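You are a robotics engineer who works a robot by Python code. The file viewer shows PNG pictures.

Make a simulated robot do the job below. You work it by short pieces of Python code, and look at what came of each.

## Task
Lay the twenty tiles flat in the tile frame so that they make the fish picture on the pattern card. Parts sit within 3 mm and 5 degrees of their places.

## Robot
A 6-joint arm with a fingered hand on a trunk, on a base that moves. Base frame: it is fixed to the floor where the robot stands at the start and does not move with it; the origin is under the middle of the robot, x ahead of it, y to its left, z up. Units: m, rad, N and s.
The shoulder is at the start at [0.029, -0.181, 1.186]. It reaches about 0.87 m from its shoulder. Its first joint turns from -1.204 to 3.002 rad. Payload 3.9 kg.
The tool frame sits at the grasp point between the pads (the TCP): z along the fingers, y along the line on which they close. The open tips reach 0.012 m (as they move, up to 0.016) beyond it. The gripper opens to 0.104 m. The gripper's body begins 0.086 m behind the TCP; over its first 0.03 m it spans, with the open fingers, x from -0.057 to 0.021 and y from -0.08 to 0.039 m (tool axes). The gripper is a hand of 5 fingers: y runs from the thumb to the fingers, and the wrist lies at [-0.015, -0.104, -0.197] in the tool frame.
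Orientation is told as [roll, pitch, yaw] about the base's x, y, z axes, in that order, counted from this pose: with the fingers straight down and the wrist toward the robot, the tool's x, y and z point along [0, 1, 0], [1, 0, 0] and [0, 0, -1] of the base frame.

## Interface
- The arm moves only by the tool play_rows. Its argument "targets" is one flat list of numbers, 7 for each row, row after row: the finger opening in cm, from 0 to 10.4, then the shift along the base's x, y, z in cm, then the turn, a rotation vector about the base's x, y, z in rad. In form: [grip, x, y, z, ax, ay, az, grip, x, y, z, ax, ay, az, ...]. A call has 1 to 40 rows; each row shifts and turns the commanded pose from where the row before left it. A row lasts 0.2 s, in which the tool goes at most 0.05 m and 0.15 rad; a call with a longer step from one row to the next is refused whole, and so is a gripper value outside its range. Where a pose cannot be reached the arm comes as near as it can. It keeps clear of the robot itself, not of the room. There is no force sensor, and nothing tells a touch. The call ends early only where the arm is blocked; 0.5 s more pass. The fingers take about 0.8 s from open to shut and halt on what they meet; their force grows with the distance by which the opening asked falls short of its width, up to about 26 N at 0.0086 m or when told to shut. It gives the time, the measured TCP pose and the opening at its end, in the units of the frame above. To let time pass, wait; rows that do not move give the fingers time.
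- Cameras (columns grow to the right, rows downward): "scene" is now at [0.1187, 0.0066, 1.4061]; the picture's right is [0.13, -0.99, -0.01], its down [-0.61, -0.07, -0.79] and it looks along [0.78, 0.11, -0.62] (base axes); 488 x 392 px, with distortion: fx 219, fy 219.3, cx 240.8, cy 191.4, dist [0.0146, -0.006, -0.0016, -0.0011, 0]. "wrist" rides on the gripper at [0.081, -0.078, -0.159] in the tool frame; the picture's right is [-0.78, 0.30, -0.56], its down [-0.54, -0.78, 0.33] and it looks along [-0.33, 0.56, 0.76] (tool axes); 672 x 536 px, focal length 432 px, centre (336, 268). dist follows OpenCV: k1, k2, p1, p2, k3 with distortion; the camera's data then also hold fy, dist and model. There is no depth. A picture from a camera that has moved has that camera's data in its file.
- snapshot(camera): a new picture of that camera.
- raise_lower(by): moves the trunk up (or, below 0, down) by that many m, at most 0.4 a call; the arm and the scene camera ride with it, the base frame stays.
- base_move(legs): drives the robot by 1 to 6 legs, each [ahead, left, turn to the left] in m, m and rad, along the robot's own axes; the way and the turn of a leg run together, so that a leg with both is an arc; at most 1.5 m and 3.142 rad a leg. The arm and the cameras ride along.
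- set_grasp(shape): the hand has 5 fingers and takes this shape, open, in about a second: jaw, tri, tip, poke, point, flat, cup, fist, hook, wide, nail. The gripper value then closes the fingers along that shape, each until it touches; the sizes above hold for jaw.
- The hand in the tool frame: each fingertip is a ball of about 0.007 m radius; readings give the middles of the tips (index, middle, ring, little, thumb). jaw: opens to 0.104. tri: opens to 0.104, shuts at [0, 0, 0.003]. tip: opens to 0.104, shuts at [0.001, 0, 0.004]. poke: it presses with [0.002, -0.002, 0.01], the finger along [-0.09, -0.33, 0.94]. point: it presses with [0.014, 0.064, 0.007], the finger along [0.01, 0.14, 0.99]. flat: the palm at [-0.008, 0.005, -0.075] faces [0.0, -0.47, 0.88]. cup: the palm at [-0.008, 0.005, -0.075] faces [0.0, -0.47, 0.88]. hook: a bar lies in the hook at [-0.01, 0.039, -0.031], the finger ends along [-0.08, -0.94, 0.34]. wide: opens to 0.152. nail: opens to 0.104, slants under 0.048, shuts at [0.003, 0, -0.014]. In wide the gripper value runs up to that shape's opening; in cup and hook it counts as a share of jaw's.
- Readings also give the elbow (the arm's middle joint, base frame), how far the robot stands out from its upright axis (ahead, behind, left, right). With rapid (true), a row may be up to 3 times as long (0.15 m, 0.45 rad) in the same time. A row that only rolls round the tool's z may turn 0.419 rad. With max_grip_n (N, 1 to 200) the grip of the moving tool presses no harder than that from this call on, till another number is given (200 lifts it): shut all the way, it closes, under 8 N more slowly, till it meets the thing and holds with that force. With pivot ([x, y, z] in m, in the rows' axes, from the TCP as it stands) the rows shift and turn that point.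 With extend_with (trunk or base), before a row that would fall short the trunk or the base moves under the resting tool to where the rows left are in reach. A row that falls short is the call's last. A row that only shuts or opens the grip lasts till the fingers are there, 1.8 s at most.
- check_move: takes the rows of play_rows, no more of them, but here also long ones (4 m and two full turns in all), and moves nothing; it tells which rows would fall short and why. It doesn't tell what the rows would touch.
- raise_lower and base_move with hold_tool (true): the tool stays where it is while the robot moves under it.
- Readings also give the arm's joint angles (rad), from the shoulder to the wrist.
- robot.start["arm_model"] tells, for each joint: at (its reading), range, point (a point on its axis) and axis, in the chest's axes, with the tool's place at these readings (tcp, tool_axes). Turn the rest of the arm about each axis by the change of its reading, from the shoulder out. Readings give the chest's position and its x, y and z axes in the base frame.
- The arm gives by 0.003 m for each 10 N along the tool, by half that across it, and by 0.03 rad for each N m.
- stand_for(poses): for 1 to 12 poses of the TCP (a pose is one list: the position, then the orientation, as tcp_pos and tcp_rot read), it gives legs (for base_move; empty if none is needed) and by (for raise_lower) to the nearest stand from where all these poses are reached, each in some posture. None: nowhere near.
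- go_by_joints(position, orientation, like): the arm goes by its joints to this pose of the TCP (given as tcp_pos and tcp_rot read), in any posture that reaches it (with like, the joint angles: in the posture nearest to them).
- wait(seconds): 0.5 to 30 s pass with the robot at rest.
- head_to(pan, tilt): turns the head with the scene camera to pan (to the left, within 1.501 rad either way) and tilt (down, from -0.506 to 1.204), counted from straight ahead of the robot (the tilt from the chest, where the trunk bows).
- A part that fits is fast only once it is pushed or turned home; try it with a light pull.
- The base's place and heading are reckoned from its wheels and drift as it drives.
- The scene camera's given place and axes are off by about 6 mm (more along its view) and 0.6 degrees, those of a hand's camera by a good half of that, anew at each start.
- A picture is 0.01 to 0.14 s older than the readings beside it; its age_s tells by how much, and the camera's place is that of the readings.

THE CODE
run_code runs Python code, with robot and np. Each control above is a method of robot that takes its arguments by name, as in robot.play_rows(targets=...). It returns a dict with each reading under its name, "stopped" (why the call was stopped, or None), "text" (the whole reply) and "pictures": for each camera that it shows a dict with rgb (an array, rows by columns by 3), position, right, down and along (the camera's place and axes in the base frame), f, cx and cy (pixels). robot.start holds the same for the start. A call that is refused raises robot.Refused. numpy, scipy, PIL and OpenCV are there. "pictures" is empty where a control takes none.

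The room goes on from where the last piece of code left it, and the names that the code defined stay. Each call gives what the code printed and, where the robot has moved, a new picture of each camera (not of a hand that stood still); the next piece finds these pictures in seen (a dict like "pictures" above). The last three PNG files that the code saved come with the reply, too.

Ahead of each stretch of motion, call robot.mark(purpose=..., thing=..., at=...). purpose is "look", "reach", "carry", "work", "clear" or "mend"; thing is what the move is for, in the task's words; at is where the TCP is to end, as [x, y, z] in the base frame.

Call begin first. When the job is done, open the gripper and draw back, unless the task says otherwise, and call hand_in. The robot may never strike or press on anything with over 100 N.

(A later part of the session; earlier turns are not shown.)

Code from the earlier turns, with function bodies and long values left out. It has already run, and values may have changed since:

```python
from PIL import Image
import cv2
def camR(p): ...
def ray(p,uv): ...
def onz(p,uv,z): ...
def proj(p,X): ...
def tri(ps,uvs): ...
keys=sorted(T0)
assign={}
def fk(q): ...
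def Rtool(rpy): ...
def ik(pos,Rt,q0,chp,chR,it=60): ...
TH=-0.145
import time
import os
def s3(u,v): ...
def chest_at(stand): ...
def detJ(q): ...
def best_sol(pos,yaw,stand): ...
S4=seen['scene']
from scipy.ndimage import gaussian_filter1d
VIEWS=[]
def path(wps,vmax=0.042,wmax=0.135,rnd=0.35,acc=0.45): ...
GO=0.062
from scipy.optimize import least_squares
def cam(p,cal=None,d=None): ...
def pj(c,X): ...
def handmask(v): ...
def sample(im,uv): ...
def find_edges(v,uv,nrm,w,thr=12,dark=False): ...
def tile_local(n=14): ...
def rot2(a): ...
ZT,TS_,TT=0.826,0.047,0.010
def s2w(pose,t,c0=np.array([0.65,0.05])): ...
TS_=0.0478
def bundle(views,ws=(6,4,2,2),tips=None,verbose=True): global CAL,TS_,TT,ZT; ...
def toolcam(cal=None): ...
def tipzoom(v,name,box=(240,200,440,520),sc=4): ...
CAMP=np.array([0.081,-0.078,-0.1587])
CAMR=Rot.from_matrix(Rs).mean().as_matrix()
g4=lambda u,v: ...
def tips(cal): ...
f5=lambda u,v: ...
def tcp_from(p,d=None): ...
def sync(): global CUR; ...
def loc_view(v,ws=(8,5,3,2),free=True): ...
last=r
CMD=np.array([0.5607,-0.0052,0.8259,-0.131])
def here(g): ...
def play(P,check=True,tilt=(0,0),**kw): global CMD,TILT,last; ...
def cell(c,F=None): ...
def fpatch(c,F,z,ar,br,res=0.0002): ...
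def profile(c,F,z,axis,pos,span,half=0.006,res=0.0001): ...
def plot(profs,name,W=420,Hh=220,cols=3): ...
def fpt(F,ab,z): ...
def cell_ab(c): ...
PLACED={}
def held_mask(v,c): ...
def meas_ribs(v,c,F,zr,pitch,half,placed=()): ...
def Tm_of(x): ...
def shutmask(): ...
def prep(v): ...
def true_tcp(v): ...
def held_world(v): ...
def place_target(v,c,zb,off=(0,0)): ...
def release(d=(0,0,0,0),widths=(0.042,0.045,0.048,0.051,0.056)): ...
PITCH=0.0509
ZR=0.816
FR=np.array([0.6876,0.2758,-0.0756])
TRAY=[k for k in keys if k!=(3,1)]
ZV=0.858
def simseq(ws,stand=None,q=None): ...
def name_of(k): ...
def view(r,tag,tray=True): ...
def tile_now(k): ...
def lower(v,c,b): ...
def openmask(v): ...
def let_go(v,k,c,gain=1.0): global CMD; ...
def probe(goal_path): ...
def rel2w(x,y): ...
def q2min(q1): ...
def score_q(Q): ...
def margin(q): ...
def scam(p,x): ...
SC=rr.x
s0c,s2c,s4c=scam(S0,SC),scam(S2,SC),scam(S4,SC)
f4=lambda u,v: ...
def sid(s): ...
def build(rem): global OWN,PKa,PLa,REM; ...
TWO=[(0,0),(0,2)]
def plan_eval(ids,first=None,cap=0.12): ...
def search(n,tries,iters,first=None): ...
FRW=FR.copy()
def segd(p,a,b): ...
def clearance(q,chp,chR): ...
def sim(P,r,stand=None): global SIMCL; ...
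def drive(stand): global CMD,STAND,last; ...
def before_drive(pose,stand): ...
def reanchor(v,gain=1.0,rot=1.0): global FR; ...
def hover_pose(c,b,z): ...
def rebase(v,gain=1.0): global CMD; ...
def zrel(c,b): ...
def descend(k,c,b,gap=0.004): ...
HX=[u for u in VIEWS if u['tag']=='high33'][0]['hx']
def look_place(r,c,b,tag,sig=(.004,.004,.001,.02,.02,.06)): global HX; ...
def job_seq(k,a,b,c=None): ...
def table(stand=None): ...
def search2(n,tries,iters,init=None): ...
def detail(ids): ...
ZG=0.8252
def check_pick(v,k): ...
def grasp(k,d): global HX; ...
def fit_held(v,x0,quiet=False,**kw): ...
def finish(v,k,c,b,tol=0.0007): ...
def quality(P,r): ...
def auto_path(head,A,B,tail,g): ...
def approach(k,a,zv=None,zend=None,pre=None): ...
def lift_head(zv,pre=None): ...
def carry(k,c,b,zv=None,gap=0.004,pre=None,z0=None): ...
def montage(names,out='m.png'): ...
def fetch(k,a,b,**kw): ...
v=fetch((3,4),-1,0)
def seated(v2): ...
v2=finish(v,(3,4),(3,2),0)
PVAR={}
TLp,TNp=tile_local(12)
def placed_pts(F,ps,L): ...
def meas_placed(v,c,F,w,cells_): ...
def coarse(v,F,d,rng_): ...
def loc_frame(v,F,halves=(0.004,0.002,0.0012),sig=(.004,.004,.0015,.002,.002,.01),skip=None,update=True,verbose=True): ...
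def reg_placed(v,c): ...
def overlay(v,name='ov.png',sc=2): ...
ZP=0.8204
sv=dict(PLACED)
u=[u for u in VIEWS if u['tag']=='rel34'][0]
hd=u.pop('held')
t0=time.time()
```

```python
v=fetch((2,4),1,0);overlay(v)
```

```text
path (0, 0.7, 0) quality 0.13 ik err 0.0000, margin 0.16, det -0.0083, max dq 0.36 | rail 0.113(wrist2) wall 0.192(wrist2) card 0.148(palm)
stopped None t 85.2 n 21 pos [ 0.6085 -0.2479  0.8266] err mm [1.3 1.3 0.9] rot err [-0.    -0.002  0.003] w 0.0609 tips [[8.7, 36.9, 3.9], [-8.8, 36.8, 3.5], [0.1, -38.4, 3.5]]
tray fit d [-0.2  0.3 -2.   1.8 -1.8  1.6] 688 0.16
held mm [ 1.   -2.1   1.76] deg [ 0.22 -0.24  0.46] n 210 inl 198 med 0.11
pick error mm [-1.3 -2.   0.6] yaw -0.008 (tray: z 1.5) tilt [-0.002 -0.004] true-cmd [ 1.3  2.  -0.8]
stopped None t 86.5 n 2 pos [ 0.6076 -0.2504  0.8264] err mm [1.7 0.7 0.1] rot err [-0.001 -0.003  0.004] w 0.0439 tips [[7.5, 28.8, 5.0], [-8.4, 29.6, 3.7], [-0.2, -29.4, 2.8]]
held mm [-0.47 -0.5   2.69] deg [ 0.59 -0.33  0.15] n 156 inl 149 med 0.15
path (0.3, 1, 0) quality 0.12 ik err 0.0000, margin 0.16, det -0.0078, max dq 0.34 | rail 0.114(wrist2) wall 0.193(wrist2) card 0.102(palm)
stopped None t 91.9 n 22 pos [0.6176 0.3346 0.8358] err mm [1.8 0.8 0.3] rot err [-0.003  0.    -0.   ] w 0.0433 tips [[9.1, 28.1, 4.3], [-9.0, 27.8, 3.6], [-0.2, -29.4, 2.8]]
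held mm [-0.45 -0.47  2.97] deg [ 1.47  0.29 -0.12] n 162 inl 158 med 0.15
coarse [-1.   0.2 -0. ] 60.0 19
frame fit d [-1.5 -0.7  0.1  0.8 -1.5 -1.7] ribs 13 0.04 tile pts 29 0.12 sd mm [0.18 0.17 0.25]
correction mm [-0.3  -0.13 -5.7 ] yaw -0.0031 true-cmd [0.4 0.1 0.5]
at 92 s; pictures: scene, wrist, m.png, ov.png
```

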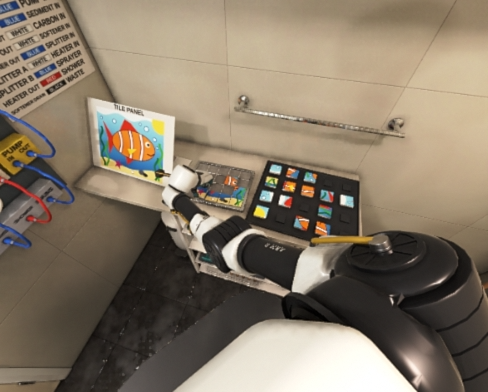

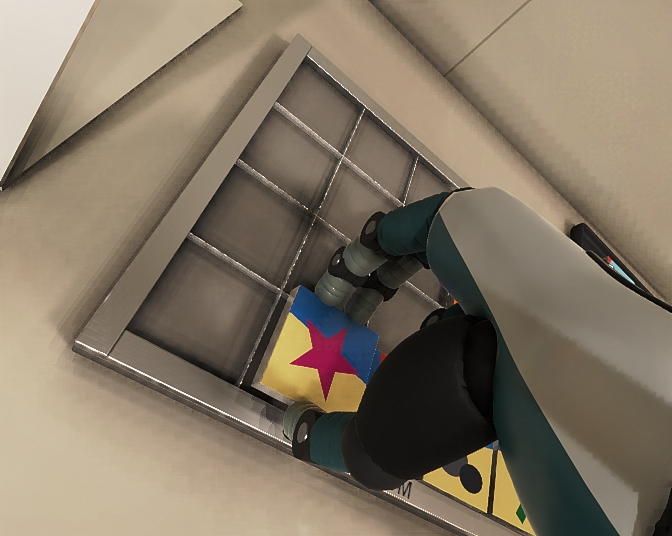

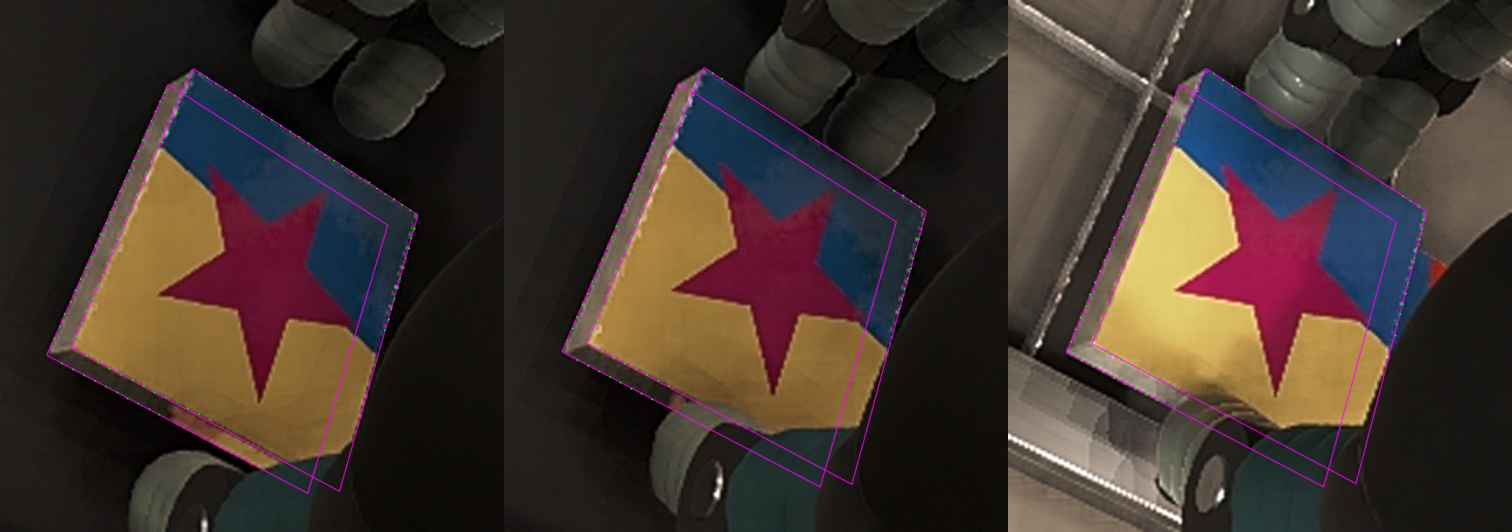

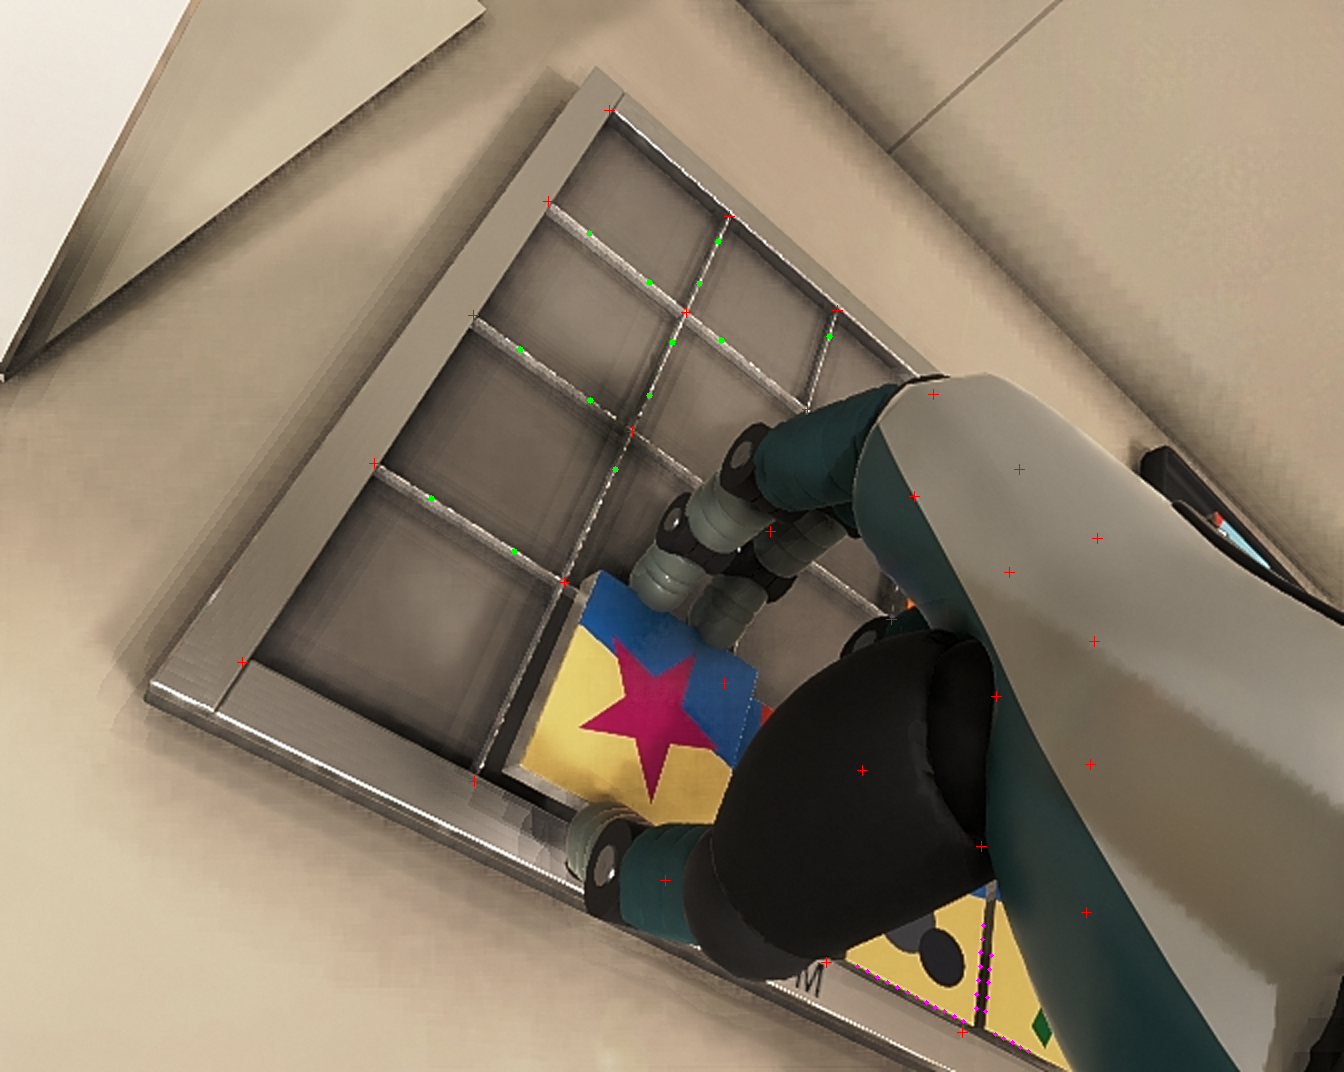

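```python
v2=finish(v,(2,4),(3,1),0);montage(['before.png','held.png']);seated(v2)
RSEG=[]
for sgn in (1,-1):
    for j in range(5): RSEG.append((0,sgn,2,2-j-0.4,2-j+0.4,(0 if sgn>0 else 3,j)))
    for i in range(4): RSEG.append((1,sgn,2.5,1.5-i-0.4,1.5-i+0.4,(i,0 if sgn>0 else 4)))
def rim_profiles(v,F,off,z,half,placed):
    c=cam(v['p'],d=v['d']);prep(v);m=held_mask(v,c);t=np.arange(-half-0.001,half+0.001,0.0001);cf=rot2(-F[2])@(c['position'][:2]-F[:2]);out=[]
    for ax,sgn,n,s0,s1,cc in RSEG:
        if off<0.005 and cc in placed: continue
        pos=sgn*(n*PITCH+off);s=np.linspace(s0,s1,60)*PITCH;T,S=np.meshgrid(pos+sgn*t,s,indexing='ij');X=fpt(F,np.stack([T,S] if ax==0 else [S,T],-1),z)
        if ((X-c['position'])@c['R'][2]).min()<0.05: continue
        uv=pj(c,X);good=(uv.min((0,2))>2)&(uv[...,0].max(0)<669)&(uv[...,1].max(0)<533)&~sample(m,uv).any(0)
        if good.sum()<20: continue
        I=cv2.remap(c['rgb'],uv[...,0].astype(np.float32),uv[...,1].astype(np.float32),cv2.INTER_CUBIC).astype(float).mean(2)[:,good].mean(1)
        out.append((ax,sgn,pos,s[good].mean(),sgn*(pos-cf[ax])/(c['position'][2]-z),t,gaussian_filter1d(I,1.5)))
    return out
done_=[];rows_=[]
for u in VIEWS:
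    if u['tag'][:3] in('rel','ove','hig') and 'ribs' in u:
        F=FRW if u['stand']==1 else FR
        cc=(int(u['tag'][-2]),int(u['tag'][-1]));pl=list(done_)+([cc] if u['tag'][:3]=='rel' else [])
        if u['tag'][:3]=='rel': done_.append(cc)
        sv=PLACED;PLACED={c:sv[c] for c in pl};loc_frame(u,F,update=False,verbose=False,skip=cc) if len(pl)>1 else None;PLACED=sv
        if len(pl)<=1: continue
        for off,nm in ((-0.0008,'in'),(0.0103,'out')):
            R_={}
            for ax,sgn,pos,sm,tn,t,I in rim_profiles(u,F,off,ZR+0.002,0.002,pl):
                g=np.gradient(I);g=g if nm=='in' else (-g if tn<0 else np.abs(g));k=10+g[10:-10].argmax();R_.setdefault((ax,sgn),[]).append((tn,t[k]*1000,g[k]))
            for key,L in R_.items(): rows_.append((nm,key,*np.median(L,0),np.std(np.array(L)[:,1]),len(L),u['tag']))
for r_ in sorted(rows_,key=lambda r:(r[0],r[2])): print(r_[0],r_[1],'tan %.2f pos %.2f g %.1f sd %.2f n %d'%r_[2:7],r_[7])
```

```text
stopped None t 92.8 n 3 pos [0.6156 0.3352 0.8289] err mm [ 0.2  1.6 -1. ] rot err [-0.002  0.001  0.003] w 0.0433 tips [[9.1, 28.1, 4.3], [-9.0, 27.8, 3.6], [-0.2, -29.4, 2.8]]
held mm [-0.42 -0.59  2.92] deg [ 1.2   0.3  -0.19] n 162 inl 161 med 0.16
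coarse [ 1.  -2.2 -0. ] 60.0 13
frame fit d [-0.1 -1.9  0.8  0.  -2.  -1.1] ribs 13 0.03 tile pts 20 0.11 sd mm [0.19 0.16 0.27]
correction mm [0.16 0.41 0.47] yaw -0.0046 true-cmd [ 0.3 -0.4 -0.1]
stopped None t 94.7 n 5 pos [0.6169 0.3355 0.8303] err mm [1.3 1.4 0.4] rot err [-0.     0.001 -0.001] w 0.0555 tips [[8.4, 35.3, 4.7], [-8.9, 35.2, 3.9], [-0.2, -35.5, 2.8]]
coarse [-0.6  0.6 -0. ] 60.0 12
frame fit d [-1.1 -1.1 -0.6 -0.  -0.3 -0.9] ribs 14 0.04 tile pts 15 0.06 sd mm [0.21 0.16 0.31]
held mm [-0.8  -0.39  9.52] deg [-0.1  -0.15 -0.58] n 161 inl 160 med 0.12
placed (3, 1) off mm [0.01 0.33] yaw deg 0.2 top z 0.8202 tilt deg [-0.05  0.18]
SEATED
in (0, -1) tan -0.29 pos 0.10 g 21.3 sd 0.00 n 1 rel34
in (0, -1) tan -0.28 pos 0.10 g 17.5 sd 0.00 n 2 rel33
in (0, -1) tan -0.28 pos 0.10 g 12.6 sd 0.00 n 1 rel31
in (0, -1) tan -0.28 pos 0.10 g 20.1 sd 0.00 n 1 over34
in (0, -1) tan -0.28 pos 0.15 g 15.4 sd 0.05 n 2 over32
in (0, -1) tan -0.28 pos 0.15 g 15.9 sd 0.05 n 2 rel32
in (0, -1) tan -0.28 pos 0.10 g 13.0 sd 0.00 n 1 over31
in (0, -1) tan -0.26 pos 0.10 g 17.0 sd 0.00 n 2 over33
in (0, -1) tan -0.26 pos 0.10 g 14.1 sd 0.05 n 3 high33
in (1, 1) tan -0.04 pos 0.10 g 14.7 sd 0.00 n 4 rel31
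in (1, 1) tan -0.03 pos 0.10 g 16.1 sd 0.04 n 4 over31
in (1, 1) tan 0.26 pos 0.15 g 13.6 sd 0.05 n 4 over32
in (1, 1) tan 0.26 pos 0.15 g 14.1 sd 0.05 n 4 rel32
in (1, 1) tan 0.50 pos -0.05 g 12.4 sd 0.05 n 2 high33
in (1, -1) tan 0.60 pos -0.00 g 9.0 sd 0.00 n 1 over34
in (1, -1) tan 0.62 pos -0.00 g 9.1 sd 0.00 n 1 rel34
in (0, 1) tan 0.90 pos -0.30 g 23.1 sd 0.05 n 3 rel13
in (0, 1) tan 1.29 pos -0.45 g 16.4 sd 0.28 n 4 high33
in (0, 1) tan 1.41 pos -0.50 g 16.7 sd 0.19 n 4 over33
in (0, 1) tan 1.44 pos -0.80 g 14.1 sd 0.14 n 3 over31
in (0, 1) tan 1.44 pos -0.65 g 15.1 sd 0.19 n 4 over32
in (0, 1) tan 1.44 pos -0.60 g 17.7 sd 0.12 n 3 over34
in (0, 1) tan 1.47 pos -0.60 g 17.7 sd 0.12 n 3 rel34
in (0, 1) tan 1.47 pos -0.75 g 15.7 sd 0.12 n 4 rel32
in (0, 1) tan 1.49 pos -0.80 g 13.7 sd 0.08 n 3 rel31
in (0, 1) tan 1.49 pos -0.50 g 16.6 sd 0.19 n 4 rel33
out (0, -1) tan -0.22 pos 0.30 g 24.6 sd 0.12 n 3 rel34
out (0, -1) tan -0.22 pos 0.40 g 26.6 sd 0.09 n 3 rel33
out (0, -1) tan -0.22 pos 0.30 g 27.0 sd 0.12 n 3 over34
out (0, -1) tan -0.22 pos 0.50 g 29.4 sd 0.14 n 4 over32
out (0, -1) tan -0.22 pos 0.50 g 25.5 sd 0.10 n 2 rel31
out (0, -1) tan -0.21 pos 0.50 g 29.8 sd 0.05 n 3 over31
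out (0, -1) tan -0.21 pos 0.60 g 27.4 sd 0.17 n 3 rel32
out (0, -1) tan -0.20 pos 0.40 g 29.4 sd 0.05 n 3 high33
out (0, -1) tan -0.20 pos 0.40 g 28.8 sd 0.09 n 3 over33
out (1, 1) tan 0.03 pos 0.70 g 10.3 sd 0.00 n 4 rel31
out (1, 1) tan 0.03 pos 0.70 g 11.4 sd 0.00 n 4 over31
out (1, 1) tan 0.33 pos 0.50 g 6.3 sd 0.00 n 3 over32
out (1, 1) tan 0.33 pos 0.60 g 5.9 sd 0.05 n 3 rel32
out (1, -1) tan 0.67 pos 0.20 g 0.9 sd 0.00 n 1 over34
out (1, -1) tan 0.68 pos 0.30 g 1.1 sd 0.00 n 1 rel34
out (0, 1) tan 0.96 pos 0.15 g 0.6 sd 0.15 n 4 rel13
out (1, -1) tan 1.01 pos 0.20 g 8.6 sd 0.00 n 1 rel13
out (0, 1) tan 1.34 pos 0.50 g 2.8 sd 0.04 n 4 high33
out (0, 1) tan 1.47 pos 0.45 g 3.0 sd 0.05 n 4 over33
out (0, 1) tan 1.50 pos 0.30 g 3.0 sd 0.05 n 3 over31
out (0, 1) tan 1.51 pos 0.40 g 2.7 sd 0.04 n 4 over32
out (0, 1) tan 1.51 pos 0.40 g 3.1 sd 0.05 n 3 over34
out (0, 1) tan 1.54 pos 0.30 g 3.3 sd 0.05 n 3 rel34
out (0, 1) tan 1.54 pos 0.35 g 2.7 sd 0.05 n 4 rel32
out (0, 1) tan 1.55 pos 0.30 g 2.5 sd 0.05 n 3 rel31
out (0, 1) tan 1.55 pos 0.50 g 3.0 sd 0.04 n 4 rel33
at 95 s; pictures: scene, wrist, m.png
```

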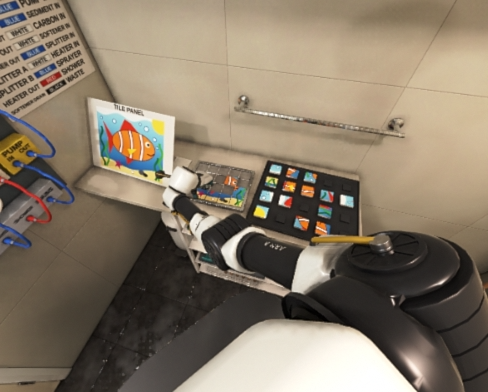

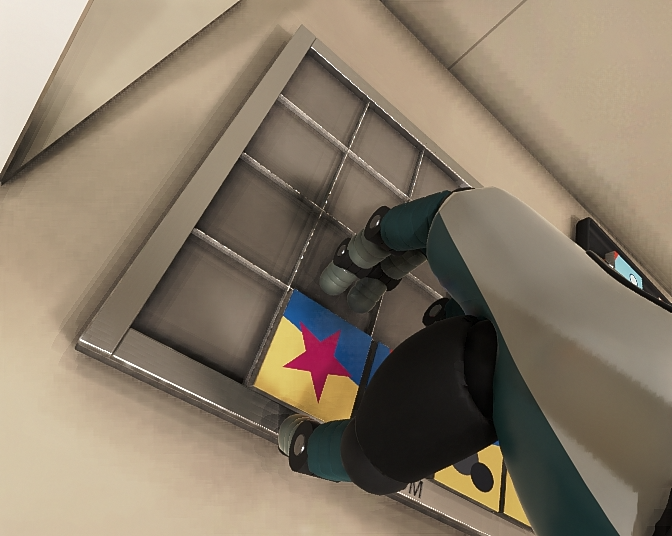

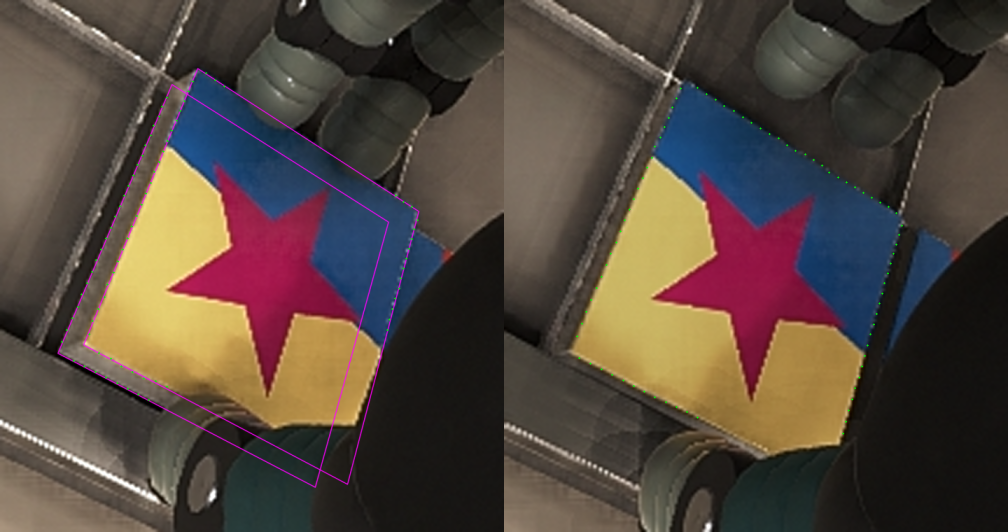

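```python
def meas_rim(v,d,F,half):
    u=dict(v);u['d']=d;c=cam(v['p'],d=d);out=[]
    for off,nm in ((-0.0007,'in'),(0.0108,'out')):
        for ax,sgn,pos,sm,tn,t,I in rim_profiles(u,F,off,ZR+0.002,half,PLACED):
            g=np.gradient(I);g=g if nm=='in' else (-g if tn<0 else np.abs(g));k=10+g[10:-10].argmax()
            if g[k]<(6 if nm=='in' or tn<0 else 2.2) or k in (10,len(g)-11): continue
            tt=t[k]+0.0001*0.5*(g[k-1]-g[k+1])/(g[k-1]-2*g[k]+g[k+1])
            if nm=='in': tt+=0.0006*max(0,tn-0.35)
            else: tt+=0.0001 if tn<0 or tn>0.6 else -0.00015
            mk=lambda p_,s_:np.array([p_,s_] if ax==0 else [s_,p_])
            e=pj(c,fpt(F,mk(pos+sgn*tt,sm),ZR+0.002));tg=pj(c,fpt(F,mk(pos+sgn*tt,sm+0.001),ZR+0.002))-e;n=np.array([tg[1],-tg[0]]);n/=np.linalg.norm(n)
            out.append([*mk(pos,sm),*e,*n,ax])
    return np.array(out).reshape(-1,7)
def loc_frame(v,F,halves=(0.004,0.002,0.0012),sig=(.004,.004,.0015,.002,.002,.01),skip=None,update=True,verbose=True,d0=None):
    d=np.zeros(6) if d0 is None else np.array(d0,float);cells_=[c for c in PLACED if c!=skip];sig=np.array(sig)
    o=meas_ribs(v,cam(v['p']),F,ZR,PITCH,halves[0],PLACED);steps=[(h,0) for h in halves[:-1]]+[(0.0012,2),(0.0012,1.5)]
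    if d0 is not None: steps=[(0.002,2.5),(0.0012,2),(0.0012,1.5)]
    elif min((o[:,6]==0).sum(),(o[:,6]==1).sum())<5:
        try: sh,sc,n=coarse(v,F,d,halves[0]*1.25)
        except Exception: sh,sc,n=np.zeros(3),0,0
        if n>=50: d[:3]=sh;steps=[(0.002,2.5),(0.0012,2),(0.0012,1.5)]
        if verbose: print('coarse',sh*1000,round(sc,1),n)
    T0_=np.array([PLACED[c] for c in cells_]).reshape(-1,3);T=T0_.copy();ts=np.array([PVAR.get(c,0.0003) for c in cells_])[:,None]*np.array([1,1,20.])
    for half,w in steps:
        c=cam(v['p'],d=d);o=meas_ribs(v,c,F,ZR,PITCH,half,PLACED);X=fpt(F,o[:,:2]*PITCH,ZR)
        rm=meas_rim(v,d,F,min(half,0.004));XR=fpt(F,rm[:,:2],ZR+0.002)
        t=meas_placed(v,c,F,w,cells_) if w else np.zeros((0,7));J=t[:,6].astype(int)
        def fr(x):
            c=cam(v['p'],d=x[:6]);T=x[6:].reshape(-1,3);e1=((pj(c,X)-o[:,2:4])*o[:,4:6]).sum(1);e3=((pj(c,XR)-rm[:,2:4])*rm[:,4:6]).sum(1)
            if not len(t): return e1,np.zeros(0),e3
            a=T[J,2];L=t[:,:2]*TS_/2;ab=T[J,:2]+np.c_[np.cos(a)*L[:,0]-np.sin(a)*L[:,1],np.sin(a)*L[:,0]+np.cos(a)*L[:,1]]
            return e1,((pj(c,fpt(F,ab,ZP))-t[:,2:4])*t[:,4:6]).sum(1),e3
        rb=lambda e,sc:np.sign(e)*np.sqrt(np.log1p((e/sc)**2))*sc
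        def g(x):
            e1,e2,e3=fr(x);return np.r_[rb(e1,max(0.3,half*300))/0.25,rb(e2,0.5)/0.8,rb(e3,max(0.4,half*300))/0.45,x[:6]/sig,((x[6:].reshape(-1,3)-T0_)/ts).ravel()]
        rr=least_squares(g,np.r_[d,T.ravel()],x_scale=1e-3,max_nfev=15);d=rr.x[:6];T=rr.x[6:].reshape(-1,3)
    e1,e2,e3=fr(rr.x);cov=np.linalg.inv(rr.jac.T@rr.jac);v['d']=d;v['ribs']=np.vstack([o,rm]);v['tpts']=t
    Rt=camR(v['p']).T@CAMR;arm=Rt@(np.array([0,0,0.012])-CAMP);A=np.c_[np.eye(3),-np.array([[0,-arm[2],arm[1]],[arm[2],0,-arm[0]],[-arm[1],arm[0],0]])]
    sd=np.sqrt(np.diag(A@cov[:6,:6]@A.T));v['sd']=sd
    if update and len(o)+len(rm)>=12:
        for j,cc in enumerate(cells_):
            if (J==j).sum()>=24: PLACED[cc]=T0_[j]+0.5*(T[j]-T0_[j])
    md=lambda e:'%d/%.2f'%(len(e),np.median(abs(e))) if len(e) else '0'
    if verbose: print('frame fit d',(d*1000).round(1),'ribs',md(e1),'rim',md(e3),'tile pts',md(e2),'sd mm',(sd*1000).round(2))
    return d
print(v2['d']*1000);loc_frame(v2,FR,skip=(3,1))
LL=build(list(TRAY));ISTWO=np.array([l[1] in TWO for l in LL])
b_=last['robot x, y, heading'];CURS=np.array([b_[0],b_[1],b_[2]*0.3]);i0=sid(b_)
i2=search2(2,14,4000,[(0.16,0.13,0.6),(0.10,0.34,0.45)]);detail(i2);i3=search2(3,16,5000,[(0.03,0.25,0.6),(0.16,0.13,0.6),(0.12,0.34,0.5)]);detail(i3)
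```

```text
[-1.0949 -1.1265 -0.5903 -0.0087 -0.3419 -0.9198]
frame fit d [-1.1 -1.1 -0.7 -0.3 -0.8 -1. ] ribs 14/0.04 rim 16/0.04 tile pts 15/0.08 sd mm [0.12 0.08 0.21]
2 0.23 [0.05 0.08 0.09 0.09] [[0.02, 0.05, 0.8], [0.1, 0.07, 0.85], [0.13, 0.35, 0.45]] {(1, 4): (1, (1, 0)), (2, 3): (0, (1, 0))}
2 0.23 [0.05 0.08 0.09 0.09] [[0.02, 0.05, 0.8], [0.1, 0.07, 0.85], [0.13, 0.35, 0.45]] {(1, 4): (1, (1, 0)), (2, 3): (0, (1, 0))}
2 0.23 [0.05 0.08 0.09 0.09] [[0.02, 0.05, 0.8], [0.1, 0.07, 0.85], [0.13, 0.35, 0.45]] {(1, 4): (1, (1, 0)), (2, 3): (0, (1, 0))}
2 0.23 [0.05 0.08 0.09 0.09] [[0.02, 0.05, 0.8], [0.1, 0.07, 0.85], [0.13, 0.35, 0.45]] {(1, 4): (1, (1, 0)), (2, 3): (0, (1, 0))}
(0, 0) (0, 1) [[], [], [((0, 0), 0.29), ((0, 1), 0.13)]]
(0, 1) (2, 1) [[], [], [((0, -1), 0.08)]]
(0, 2) (1, 4) [[((0, 0), 0.26)], [((0, 0), 0.27), ((0, 1), 0.27)], []]
(1, 0) (3, 0) [[], [], [((-1, 1), 0.28)]]
(1, 1) (2, 2) [[], [((0, 1), 0.36)], [((-1, 0), 0.09), ((0, 1), 0.28)]]
(1, 2) (1, 2) [[], [((0, 1), 0.08)], [((-1, 0), 0.26), ((0, 1), 0.16)]]
(1, 3) (1, 0) [[], [], [((0, 0), 0.05)]]
(1, 4) (0, 0) [[], [], []]
(2, 0) (0, 3) [[], [((0, 1), 0.23)], [((-1, 0), 0.14), ((0, 1), 0.16)]]
(2, 1) (0, 2) [[], [], [((1, 0), 0.34)]]
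(2, 3) (2, 0) [[], [], []]
(3, 0) (0, 4) [[], [], [((1, -1), 0.1)]]
(3, 2) (1, 1) [[], [], [((1, 0), 0.11)]]
(3, 3) (2, 3) [[], [], [((1, 0), 0.09)]]
3 0.325 [0.12 0.12 0.12 0.12] [[0.02, 0.05, 0.8], [0.04, 0.26, 0.55], [0.12, 0.32, 0.55], [0.15, 0.12, 0.75]] {(2, 3): (0, (1, 0)), (3, 0): (1, (1, -1))}
3 0.325 [0.12 0.12 0.12 0.12] [[0.02, 0.05, 0.8], [0.04, 0.26, 0.55], [0.12, 0.32, 0.55], [0.15, 0.12, 0.75]] {(2, 3): (0, (1, 0)), (3, 0): (1, (1, -1))}
3 0.325 [0.12 0.12 0.12 0.13] [[0.02, 0.05, 0.8], [0.04, 0.26, 0.55], [0.12, 0.28, 0.6], [0.15, 0.12, 0.75]] {(2, 3): (0, (1, 0)), (3, 0): (1, (1, -1))}
3 0.325 [0.12 0.12 0.12 0.13] [[0.02, 0.05, 0.8], [0.04, 0.26, 0.55], [0.12, 0.28, 0.6], [0.15, 0.12, 0.75]] {(2, 3): (0, (1, 0)), (3, 0): (1, (1, -1))}
(0, 0) (0, 1) [[], [], [((0, 0), 0.37), ((0, 1), 0.18)], [((0, 0), 0.21), ((0, 1), 0.26)]]
(0, 1) (2, 1) [[], [], [((0, -1), 0.12)], []]
(0, 2) (1, 4) [[((0, 0), 0.26)], [], [((0, 0), 0.14), ((0, 1), 0.14)], [((0, 0), 0.2), ((0, 1), 0.2)]]
(1, 0) (3, 0) [[], [], [((-1, 1), 0.28)], []]
(1, 1) (2, 2) [[], [((0, 1), 0.37)], [((-1, 0), 0.14), ((0, 1), 0.19)], [((0, 1), 0.29)]]
(1, 2) (1, 2) [[], [], [((-1, 0), 0.34), ((0, 1), 0.06)], []]
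(1, 3) (1, 0) [[], [((0, 0), 0.12)], [], [((1, 1), 0.08)]]
(1, 4) (0, 0) [[], [], [], [((1, 0), 0.12)]]
(2, 0) (0, 3) [[], [((-1, 0), 0.24)], [((-1, 0), 0.08), ((0, 1), 0.21)], [((0, 1), 0.34)]]
(2, 1) (0, 2) [[], [((1, 0), 0.15)], [((1, 0), 0.26)], []]
(2, 3) (2, 0) [[], [], [], []]
(3, 0) (0, 4) [[], [], [], [((1, -1), 0.03)]]
(3, 2) (1, 1) [[], [((1, 0), 0.2)], [], []]
(3, 3) (2, 3) [[], [((1, 0), 0.21)], [((1, 0), 0.05)], []]
at 95 s; pictures: none, as the robot has not moved
```

```python
def static_clear(xy,yaw,z,stands):
    for s in stands:
        q=best_sol([*xy,z],yaw,s)
        if q is not None and margin(q)>0:
            chp,chR=chest_at(s);cl_=clearance(q,chp,chR);k=min(cl_,key=lambda k:cl_[k][0]);return '%s %.3f %s'%(k,*cl_[k])
    return 'unreach'
SS=[(0.13,0.35,0.45),(0.16,0.14,0.65),(0.1,0.07,0.85),(0.17,0.4,0.45),(0.04,0.26,0.55)]
for k in TRAY:
    c=assign[k][0];cc=cell(c);t=tile_now(k)
    print(k,c,'place',[(b,static_clear(cc[:2],cc[2]+b*np.pi/2,0.833,SS),static_clear(cc[:2],cc[2]+b*np.pi/2,0.855,SS)[4:11]) for b in (-1,0,1)])
for k in [(1,0),(1,1),(1,2),(1,3),(1,4),(0,0),(0,1)]:
    t=tile_now(k);print(k,'pick',[(a,static_clear(t[:2],t[2]+a*np.pi/2,0.826,SS),static_clear(t[:2],t[2]+a*np.pi/2,0.855,SS)[4:11]) for a in (-1,0,1)])
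```

```text
(0, 0) (0, 1) place [(-1, 'card -0.036 wrist2', ' -0.037'), (0, 'card 0.012 cam', ' 0.019 '), (1, 'rail 0.026 wrist2', ' 0.022 ')]
(0, 1) (2, 1) place [(-1, 'card 0.015 cam', ' 0.008 '), (0, 'card 0.087 palm', ' 0.089 '), (1, 'card 0.063 knuckle', ' 0.060 ')]
(0, 2) (1, 4) place [(-1, 'rail 0.056 cam', ' 0.039 '), (0, 'wall 0.146 knuckle', ' 0.136 '), (1, 'rail 0.074 wrist', ' 0.068 ')]
(1, 0) (3, 0) place [(-1, 'unreach', 'ach'), (0, 'unreach', 'ach'), (1, 'card 0.017 knuckle', ' 0.023 ')]
(1, 1) (2, 2) place [(-1, 'card 0.033 wrist2', ' 0.040 '), (0, 'card 0.113 cam', ' 0.121 '), (1, 'card 0.113 knuckle', ' 0.111 ')]
(1, 2) (1, 2) place [(-1, 'card -0.004 wrist2', ' 0.002 '), (0, 'card 0.080 cam', ' 0.087 '), (1, 'rail 0.076 wrist', ' 0.070 ')]
(1, 3) (1, 0) place [(-1, 'card -0.037 flange', ' -0.026'), (0, 'card 0.035 palm', ' 0.033 '), (1, 'card 0.046 knuckle', ' 0.036 ')]
(1, 4) (0, 0) place [(-1, 'unreach', ' -0.042'), (0, 'card -0.003 cam', ' 0.007 '), (1, 'rail 0.035 wrist', ' 0.025 ')]
(2, 0) (0, 3) place [(-1, 'card 0.026 wrist2', ' 0.023 '), (0, 'wall 0.096 knuckle', ' 0.096 '), (1, 'rail 0.018 wrist2', ' 0.020 ')]
(2, 1) (0, 2) place [(-1, 'card -0.026 wrist2', ' -0.029'), (0, 'card 0.059 cam', ' 0.062 '), (1, 'rail 0.022 wrist2', ' 0.021 ')]
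(2, 3) (2, 0) place [(-1, 'card 0.001 palm', ' -0.006'), (0, 'card 0.037 palm', ' 0.040 '), (1, 'card 0.015 knuckle', ' 0.010 ')]
(3, 0) (0, 4) place [(-1, 'rail 0.038 cam', ' 0.016 '), (0, 'wall 0.095 knuckle', ' 0.095 '), (1, 'rail 0.011 wrist2', ' 0.018 ')]
(3, 2) (1, 1) place [(-1, 'card -0.020 wrist', ' -0.011'), (0, 'card 0.047 cam', ' 0.057 '), (1, 'rail 0.077 wrist', ' 0.071 ')]
(3, 3) (2, 3) place [(-1, 'card 0.056 wrist2', ' 0.061 '), (0, 'card 0.149 cam', ' 0.155 '), (1, 'rail 0.124 wrist', ' 0.119 ')]
(1, 0) pick [(-1, 'rail 0.045 cam', ' 0.016 '), (0, 'wall 0.107 knuckle', ' 0.107 '), (1, 'rail 0.046 wrist', ' 0.019 ')]
(1, 1) pick [(-1, 'rail 0.045 cam', ' 0.017 '), (0, 'wall 0.111 knuckle', ' 0.110 '), (1, 'rail 0.051 wrist', ' 0.039 ')]
(1, 2) pick [(-1, 'rail 0.046 cam', ' 0.018 '), (0, 'wall 0.115 knuckle', ' 0.112 '), (1, 'rail 0.047 wrist2', ' 0.042 ')]
(1, 3) pick [(-1, 'rail 0.047 cam', ' 0.019 '), (0, 'wall 0.119 knuckle', ' 0.115 '), (1, 'rail 0.035 wrist2', ' 0.033 ')]
(1, 4) pick [(-1, 'rail 0.048 cam', ' 0.022 '), (0, 'unreach', ' 0.118 '), (1, 'rail 0.021 wrist2', ' 0.022 ')]
(0, 0) pick [(-1, 'unreach', ' -0.030'), (0, 'wall 0.025 knuckle', ' 0.025 '), (1, 'rail -0.035 wrist2', ' -0.035')]
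(0, 1) pick [(-1, 'wall -0.031 cam', ' -0.031'), (0, 'wall 0.030 knuckle', ' 0.030 '), (1, 'rail -0.031 wrist2', ' -0.029')]
at 95 s; pictures: none, as the robot has not moved
```

```python
S5=seen['scene'] if 'scene' in seen else robot.snapshot(camera='scene')['pictures']['scene']
Image.fromarray(cv2.resize(S5['rgb'][70:240,70:300],None,fx=6,fy=6,interpolation=cv2.INTER_CUBIC)).save('s5.png')
u=[u for u in VIEWS if u['tag']=='over31'][0];u2=[u for u in VIEWS if u['tag']=='rel31'][0]
a=cv2.resize(u['p']['rgb'][0:220,0:260],None,fx=3,fy=3,interpolation=cv2.INTER_CUBIC);b=cv2.resize(u2['p']['rgb'][0:220,0:260],None,fx=3,fy=3,interpolation=cv2.INTER_CUBIC)
Image.fromarray(np.hstack([a,b])).save('z.png')
Image.fromarray(cv2.resize(S4['rgb'][100:230,20:250],None,fx=6,fy=6,interpolation=cv2.INTER_CUBIC)).save('s4.png')
```

```text
at 95 s; pictures: s5.png, z.png, s4.png
```

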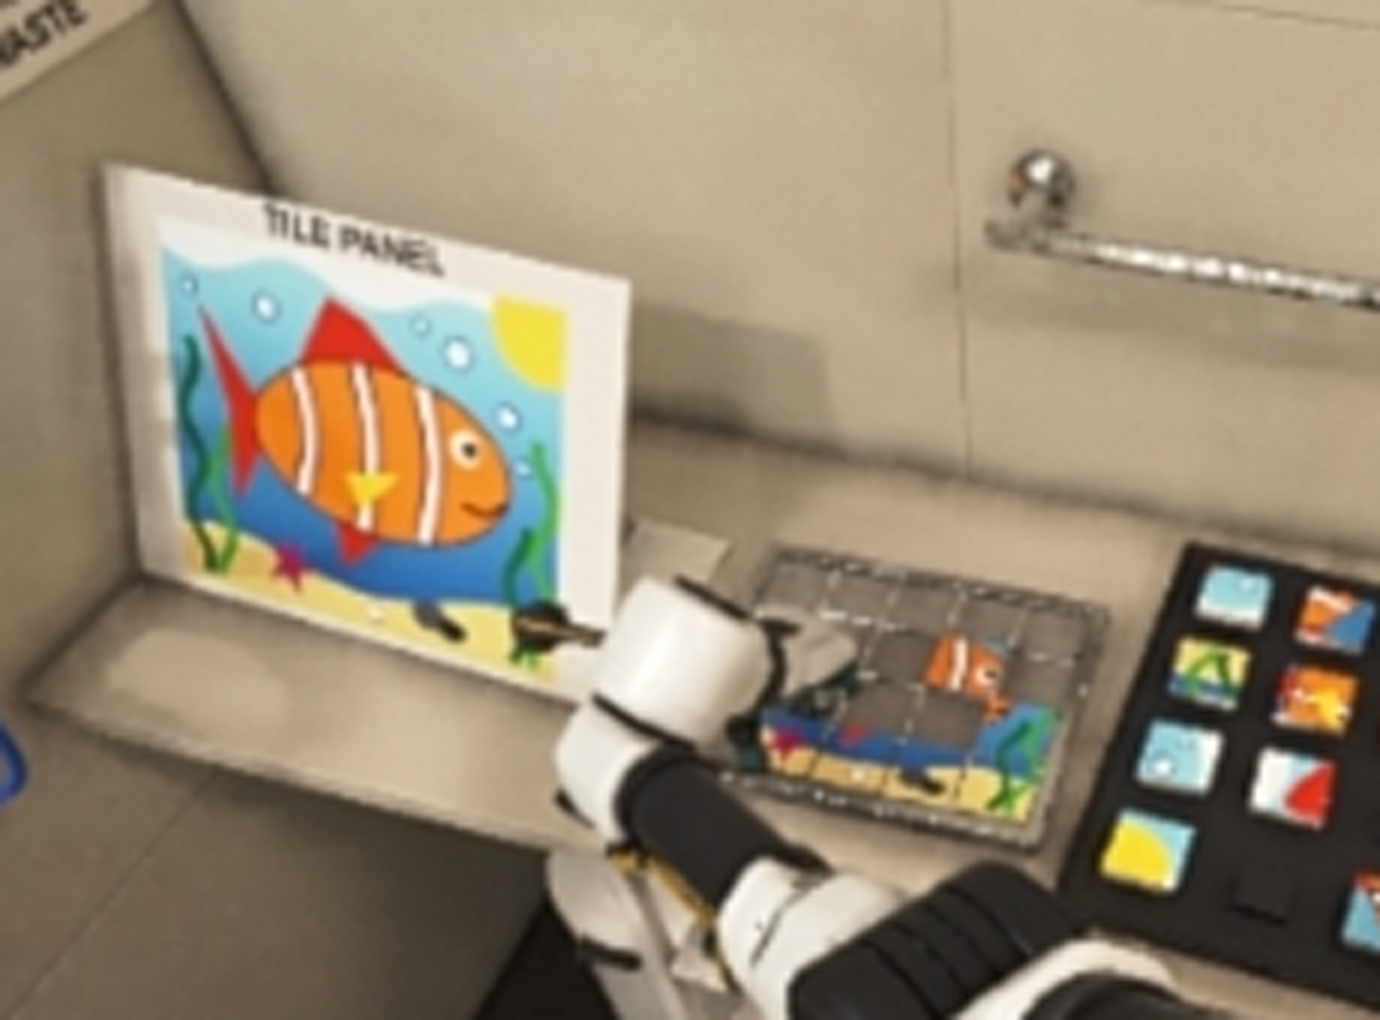

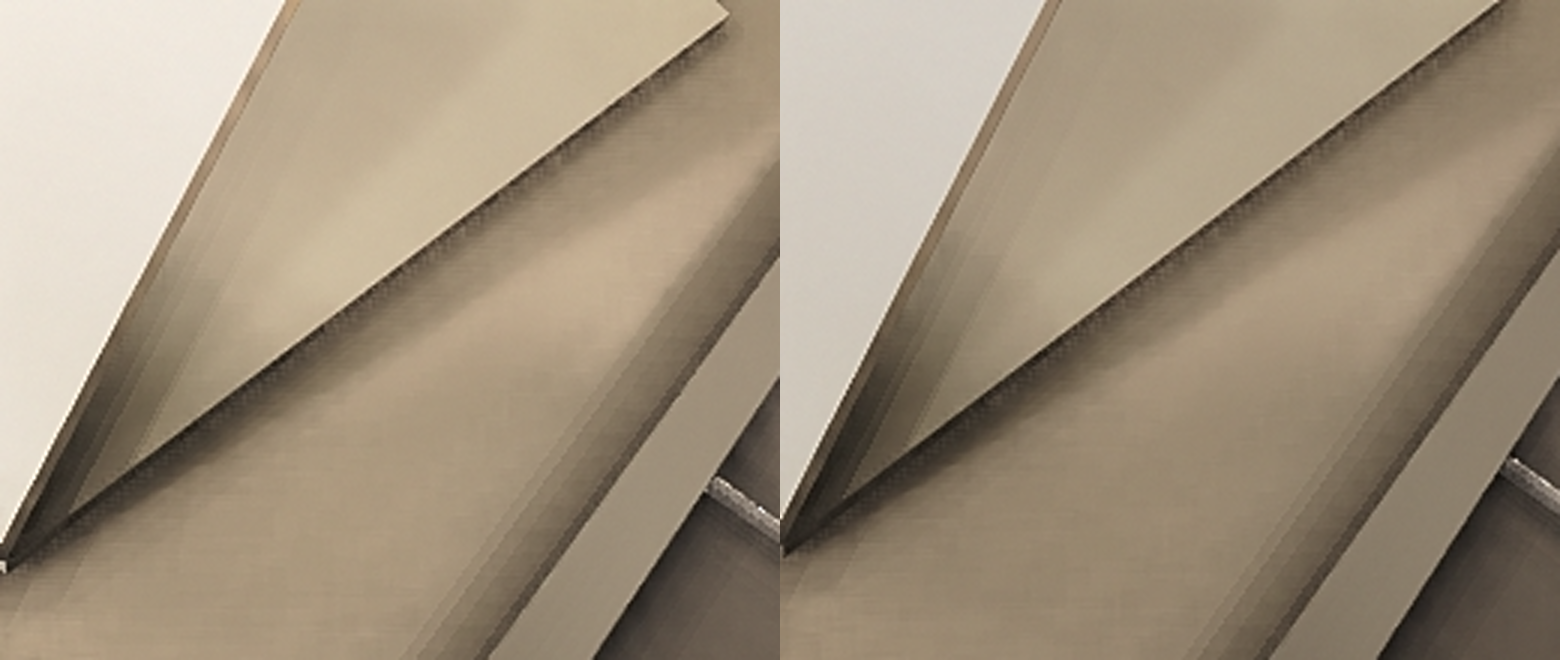

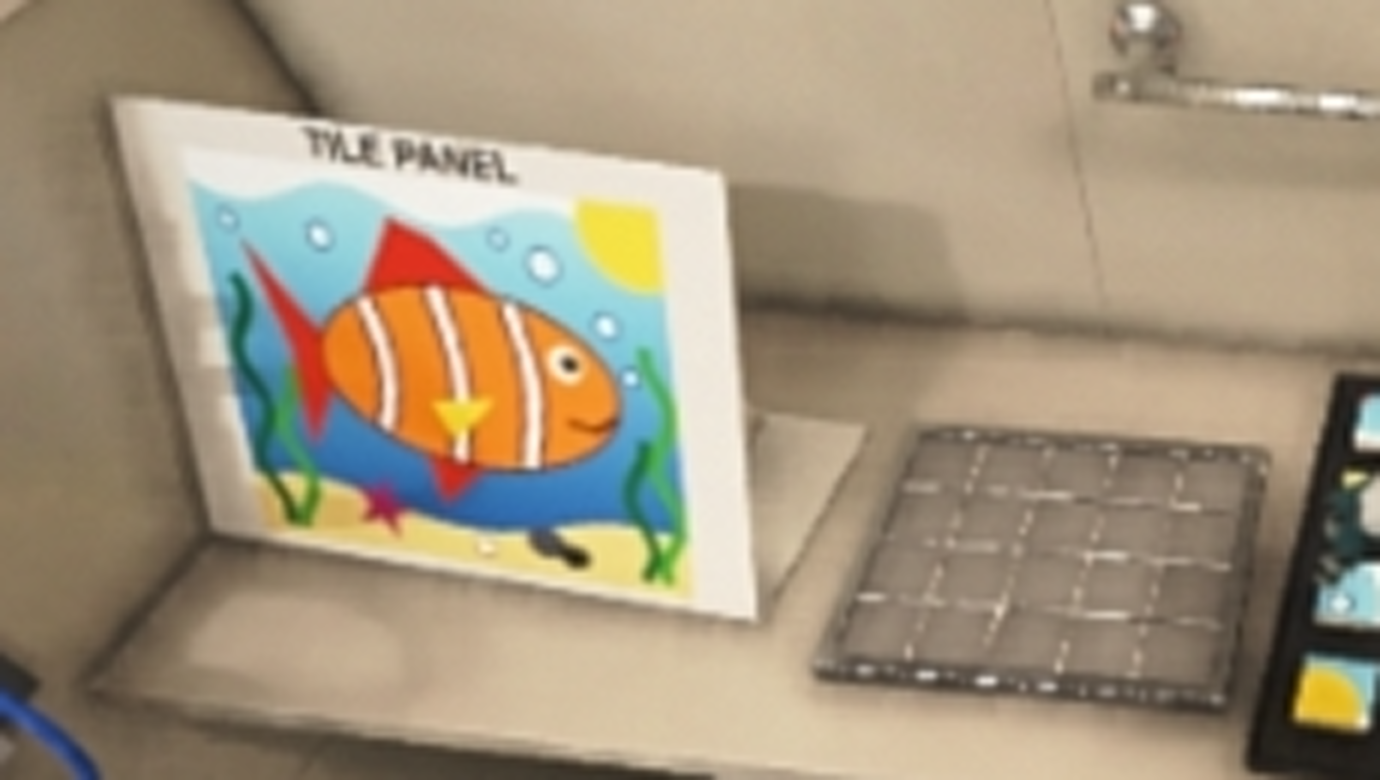

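```python
c=cam(u['p'],d=u['d']);h3=lambda a,b:((a+.5)/3-.5,(b+.5)/3-.5)
A_,B_=onz(c,[h3(3,565),h3(728,14)],0.811);print(A_,B_)
nrm=np.cross(B_-A_,[0,0,1]);nrm/=np.linalg.norm(nrm)
def onplane(p,uv):
    d=ray(p,uv)[0];o=np.array(p['position']);return o+d*((A_-o)@nrm)/(d@nrm)
print('edge',[onplane(c,h3(*a)) for a in [(2,545),(140,270),(283,0)]])
s5c=scam(S5,SC);g6=lambda a,b:(70+(a+.5)/6-.5,70+(b+.5)/6-.5);g7=lambda a,b:(20+(a+.5)/6-.5,100+(b+.5)/6-.5)
print('TR',onplane(s5c,g6(630,281)),onplane(s4c,g7(721,173)),onplane(s0c,s3(434,438)),'BR',onplane(s4c,g7(757,620)),onplane(s0c,s3(417,679)))
print('rail L',tri([s0c,s2c,s4c,s5c],[s3(628,411),s3(643,551),g7(1097,87),g6(987,232)]))
print('camera body',(proj(s5c,c['position'])[0]-70+.5)*6,[ (proj(s5c,cam(u2['p'])['position']-t*camR(u2['p'])[2])[0]-70+.5)*6 for t in (0,0.02)],np.linalg.norm(c['position']-s5c['position'])/219/6*1000,'mm per px')
q=np.array(last['joint angles']);chp=np.array(last['chest position']);chR=np.array(last['chest axes']).T;t,R,ax,pts=fk(q)
for nm,x in (('p6',pts[4]),('foot',pts[4]-0.0618*ax[4]),('p7',pts[5])):
    X=chp+chR@x;print(nm,X,(proj(s5c,X)[0]-70+.5)*6,((X-s5c['position'])@s5c['along'])/219/6*1000)
```

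```text
[0.6275 0.4717 0.811 ] [0.8064 0.4416 0.811 ]
edge [array([0.6275, 0.4717, 0.816 ]), array([0.6469, 0.4684, 0.8525]), array([0.6635, 0.4656, 0.881 ])]
TR [0.7774 0.4464 1.0677] [0.7773 0.4465 1.0664] [0.772  0.4474 1.0704] BR [0.6307 0.4712 0.8097] [0.6255 0.472  0.8154]
rail L (array([0.8445, 0.2294, 1.0849]), [np.float64(0.0029295772997065257), np.float64(0.0025634928745316855), np.float64(0.003149164427640268), np.float64(0.0009232438570988422)])
camera body [561.5222 629.8244] [array([562.3825, 633.7289]), array([534.5784, 627.0065])] 0.6103255758925697 mm per px
p6 [0.5076 0.3313 1.0303] [669.2634 659.3455] 0.5239132601771502
foot [0.4623 0.3536 0.9947] [613.4009 762.4878] 0.5259963321245866
p7 [0.5407 0.3284 0.9865] [711.4386 668.6799] 0.5651714881148279
at 95 s; pictures: none, as the robot has not moved
```

```python
CARD=(np.array([0.6275,0.4717,0.815]),np.array([0.776,0.4466,1.068]))
RAIL=(np.array([0.795,-0.375,1.078]),np.array([0.849,0.235,1.081]))
def clearance(q,chp,chR):
    t,R,ax,pts=fk(q);w=lambda x:chp+chR@x;foot=pts[4]-0.0618*ax[4];Rt=chR@R;tcp=w(t)
    camp=tcp+Rt@(CAMP-0.012*CAMR[2])
    S=[(w(pts[4]),0.052,'wrist'),(w(foot),0.047,'wrist2'),(camp,0.03,'cam'),(tcp+Rt@[-0.018,-0.02,-0.10],0.056,'palm'),(w(pts[5]),0.04,'flange'),(tcp+Rt@[-0.005,0.035,-0.055],0.028,'knuckle'),(tcp+Rt@[0,0.036,-0.012],0.016,'tips'),(w(0.6*foot+0.4*pts[2]),0.04,'fore')]
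    o={'rail':(1,''),'wall':(1,''),'card':(1,'')}
    for p,r,n in S:
        o['rail']=min(o['rail'],(segd(p,*RAIL)-r-0.009,n));o['wall']=min(o['wall'],((0.901+0.093*p[1]-p[0])*0.996-r,n))
        o['card']=min(o['card'],(min(segd(p,CARD[0]+s*np.array([0.066,0.395,0]),CARD[1]+s*np.array([0.066,0.395,0])) for s in (0,.04,.08,.15,.25))-r,n))
    return o
for k,bs in [((0,0),(0,1)),((0,1),(-1,0)),((1,0),(1,)),((1,3),(0,1)),((1,4),(0,1)),((2,0),(0,1)),((2,3),(0,)),((3,0),(-1,1))]:
    c=assign[k][0];cc=cell(c);print(k,c,[(b,static_clear(cc[:2],cc[2]+b*np.pi/2,0.831,SS),static_clear(cc[:2],cc[2]+b*np.pi/2,0.85,SS)[4:11]) for b in bs])
FREE=[k for k in keys if k not in TRAY]
for k,alts in (((1,4),[(1,0),(0,-1),(1,-1)]),((0,2),[(0,1),(0,-1)]),((0,1),[(0,0),(0,-1),(0,1)]),((0,0),[(0,1),(0,-1)])):
    t=tile_now(k)
    for ped in ((3,1),(2,2)):
        pp=tile_now(ped)
        print(k,ped,[((a,p_),simseq([[t[0],t[1],ZG,t[2]+a*np.pi/2],[t[0],t[1],0.85,t[2]+a*np.pi/2],[t[0]*.6+pp[0]*.4,t[1]*.6+pp[1]*.4,0.85,t[2]+(a*.9+.1*p_)*np.pi/2],[pp[0],pp[1],0.85,TH+p_*np.pi/2],[pp[0],pp[1],ZG,TH+p_*np.pi/2]])) for a,p_ in alts])
```

```text
(0, 0) (0, 1) [(0, 'card 0.028 cam', ' 0.034 '), (1, 'rail 0.029 wrist', ' 0.019 ')]
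(0, 1) (2, 1) [(-1, 'card 0.019 cam', ' 0.014 '), (0, 'card 0.099 palm', ' 0.101 ')]
(1, 0) (3, 0) [(1, 'card 0.032 knuckle', ' 0.037 ')]
(1, 3) (1, 0) [(0, 'card 0.044 palm', ' 0.043 '), (1, 'card 0.044 knuckle', ' 0.037 ')]
(1, 4) (0, 0) [(0, 'card 0.007 cam', ' 0.017 '), (1, 'rail 0.033 wrist', ' 0.024 ')]
(2, 0) (0, 3) [(0, 'wall 0.098 knuckle', ' 0.098 '), (1, 'rail 0.020 wrist2', ' 0.018 ')]
(2, 3) (2, 0) [(0, 'card 0.050 palm', ' 0.053 ')]
(3, 0) (0, 4) [(-1, 'rail 0.044 cam', ' 0.025 '), (1, 'rail 0.013 wrist2', ' 0.017 ')]
(1, 4) (3, 1) [((1, 0), 'no'), ((0, -1), 'no'), ((1, -1), 'no')]
(1, 4) (2, 2) [((1, 0), 'no'), ((0, -1), 'm0.10 det-0.005 el1.06 dq0.22'), ((1, -1), 'no')]
(0, 2) (3, 1) [((0, 1), 'm0.35 det-0.009 el0.86 dq0.24'), ((0, -1), 'no')]
(0, 2) (2, 2) [((0, 1), 'm0.35 det-0.008 el0.86 dq0.28'), ((0, -1), 'm0.10 det-0.016 el0.86 dq0.23')]
(0, 1) (3, 1) [((0, 0), 'm0.28 det-0.016 el0.71 dq0.28'), ((0, -1), 'no'), ((0, 1), 'm0.28 det-0.010 el0.71 dq0.29')]
(0, 1) (2, 2) [((0, 0), 'm0.28 det-0.015 el0.71 dq0.31'), ((0, -1), 'm0.10 det-0.016 el0.71 dq0.29'), ((0, 1), 'm0.28 det-0.010 el0.71 dq0.33')]
(0, 0) (3, 1) [((0, 1), 'no'), ((0, -1), 'no')]
(0, 0) (2, 2) [((0, 1), 'no'), ((0, -1), 'no')]
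at 95 s; pictures: none, as the robot has not moved
```

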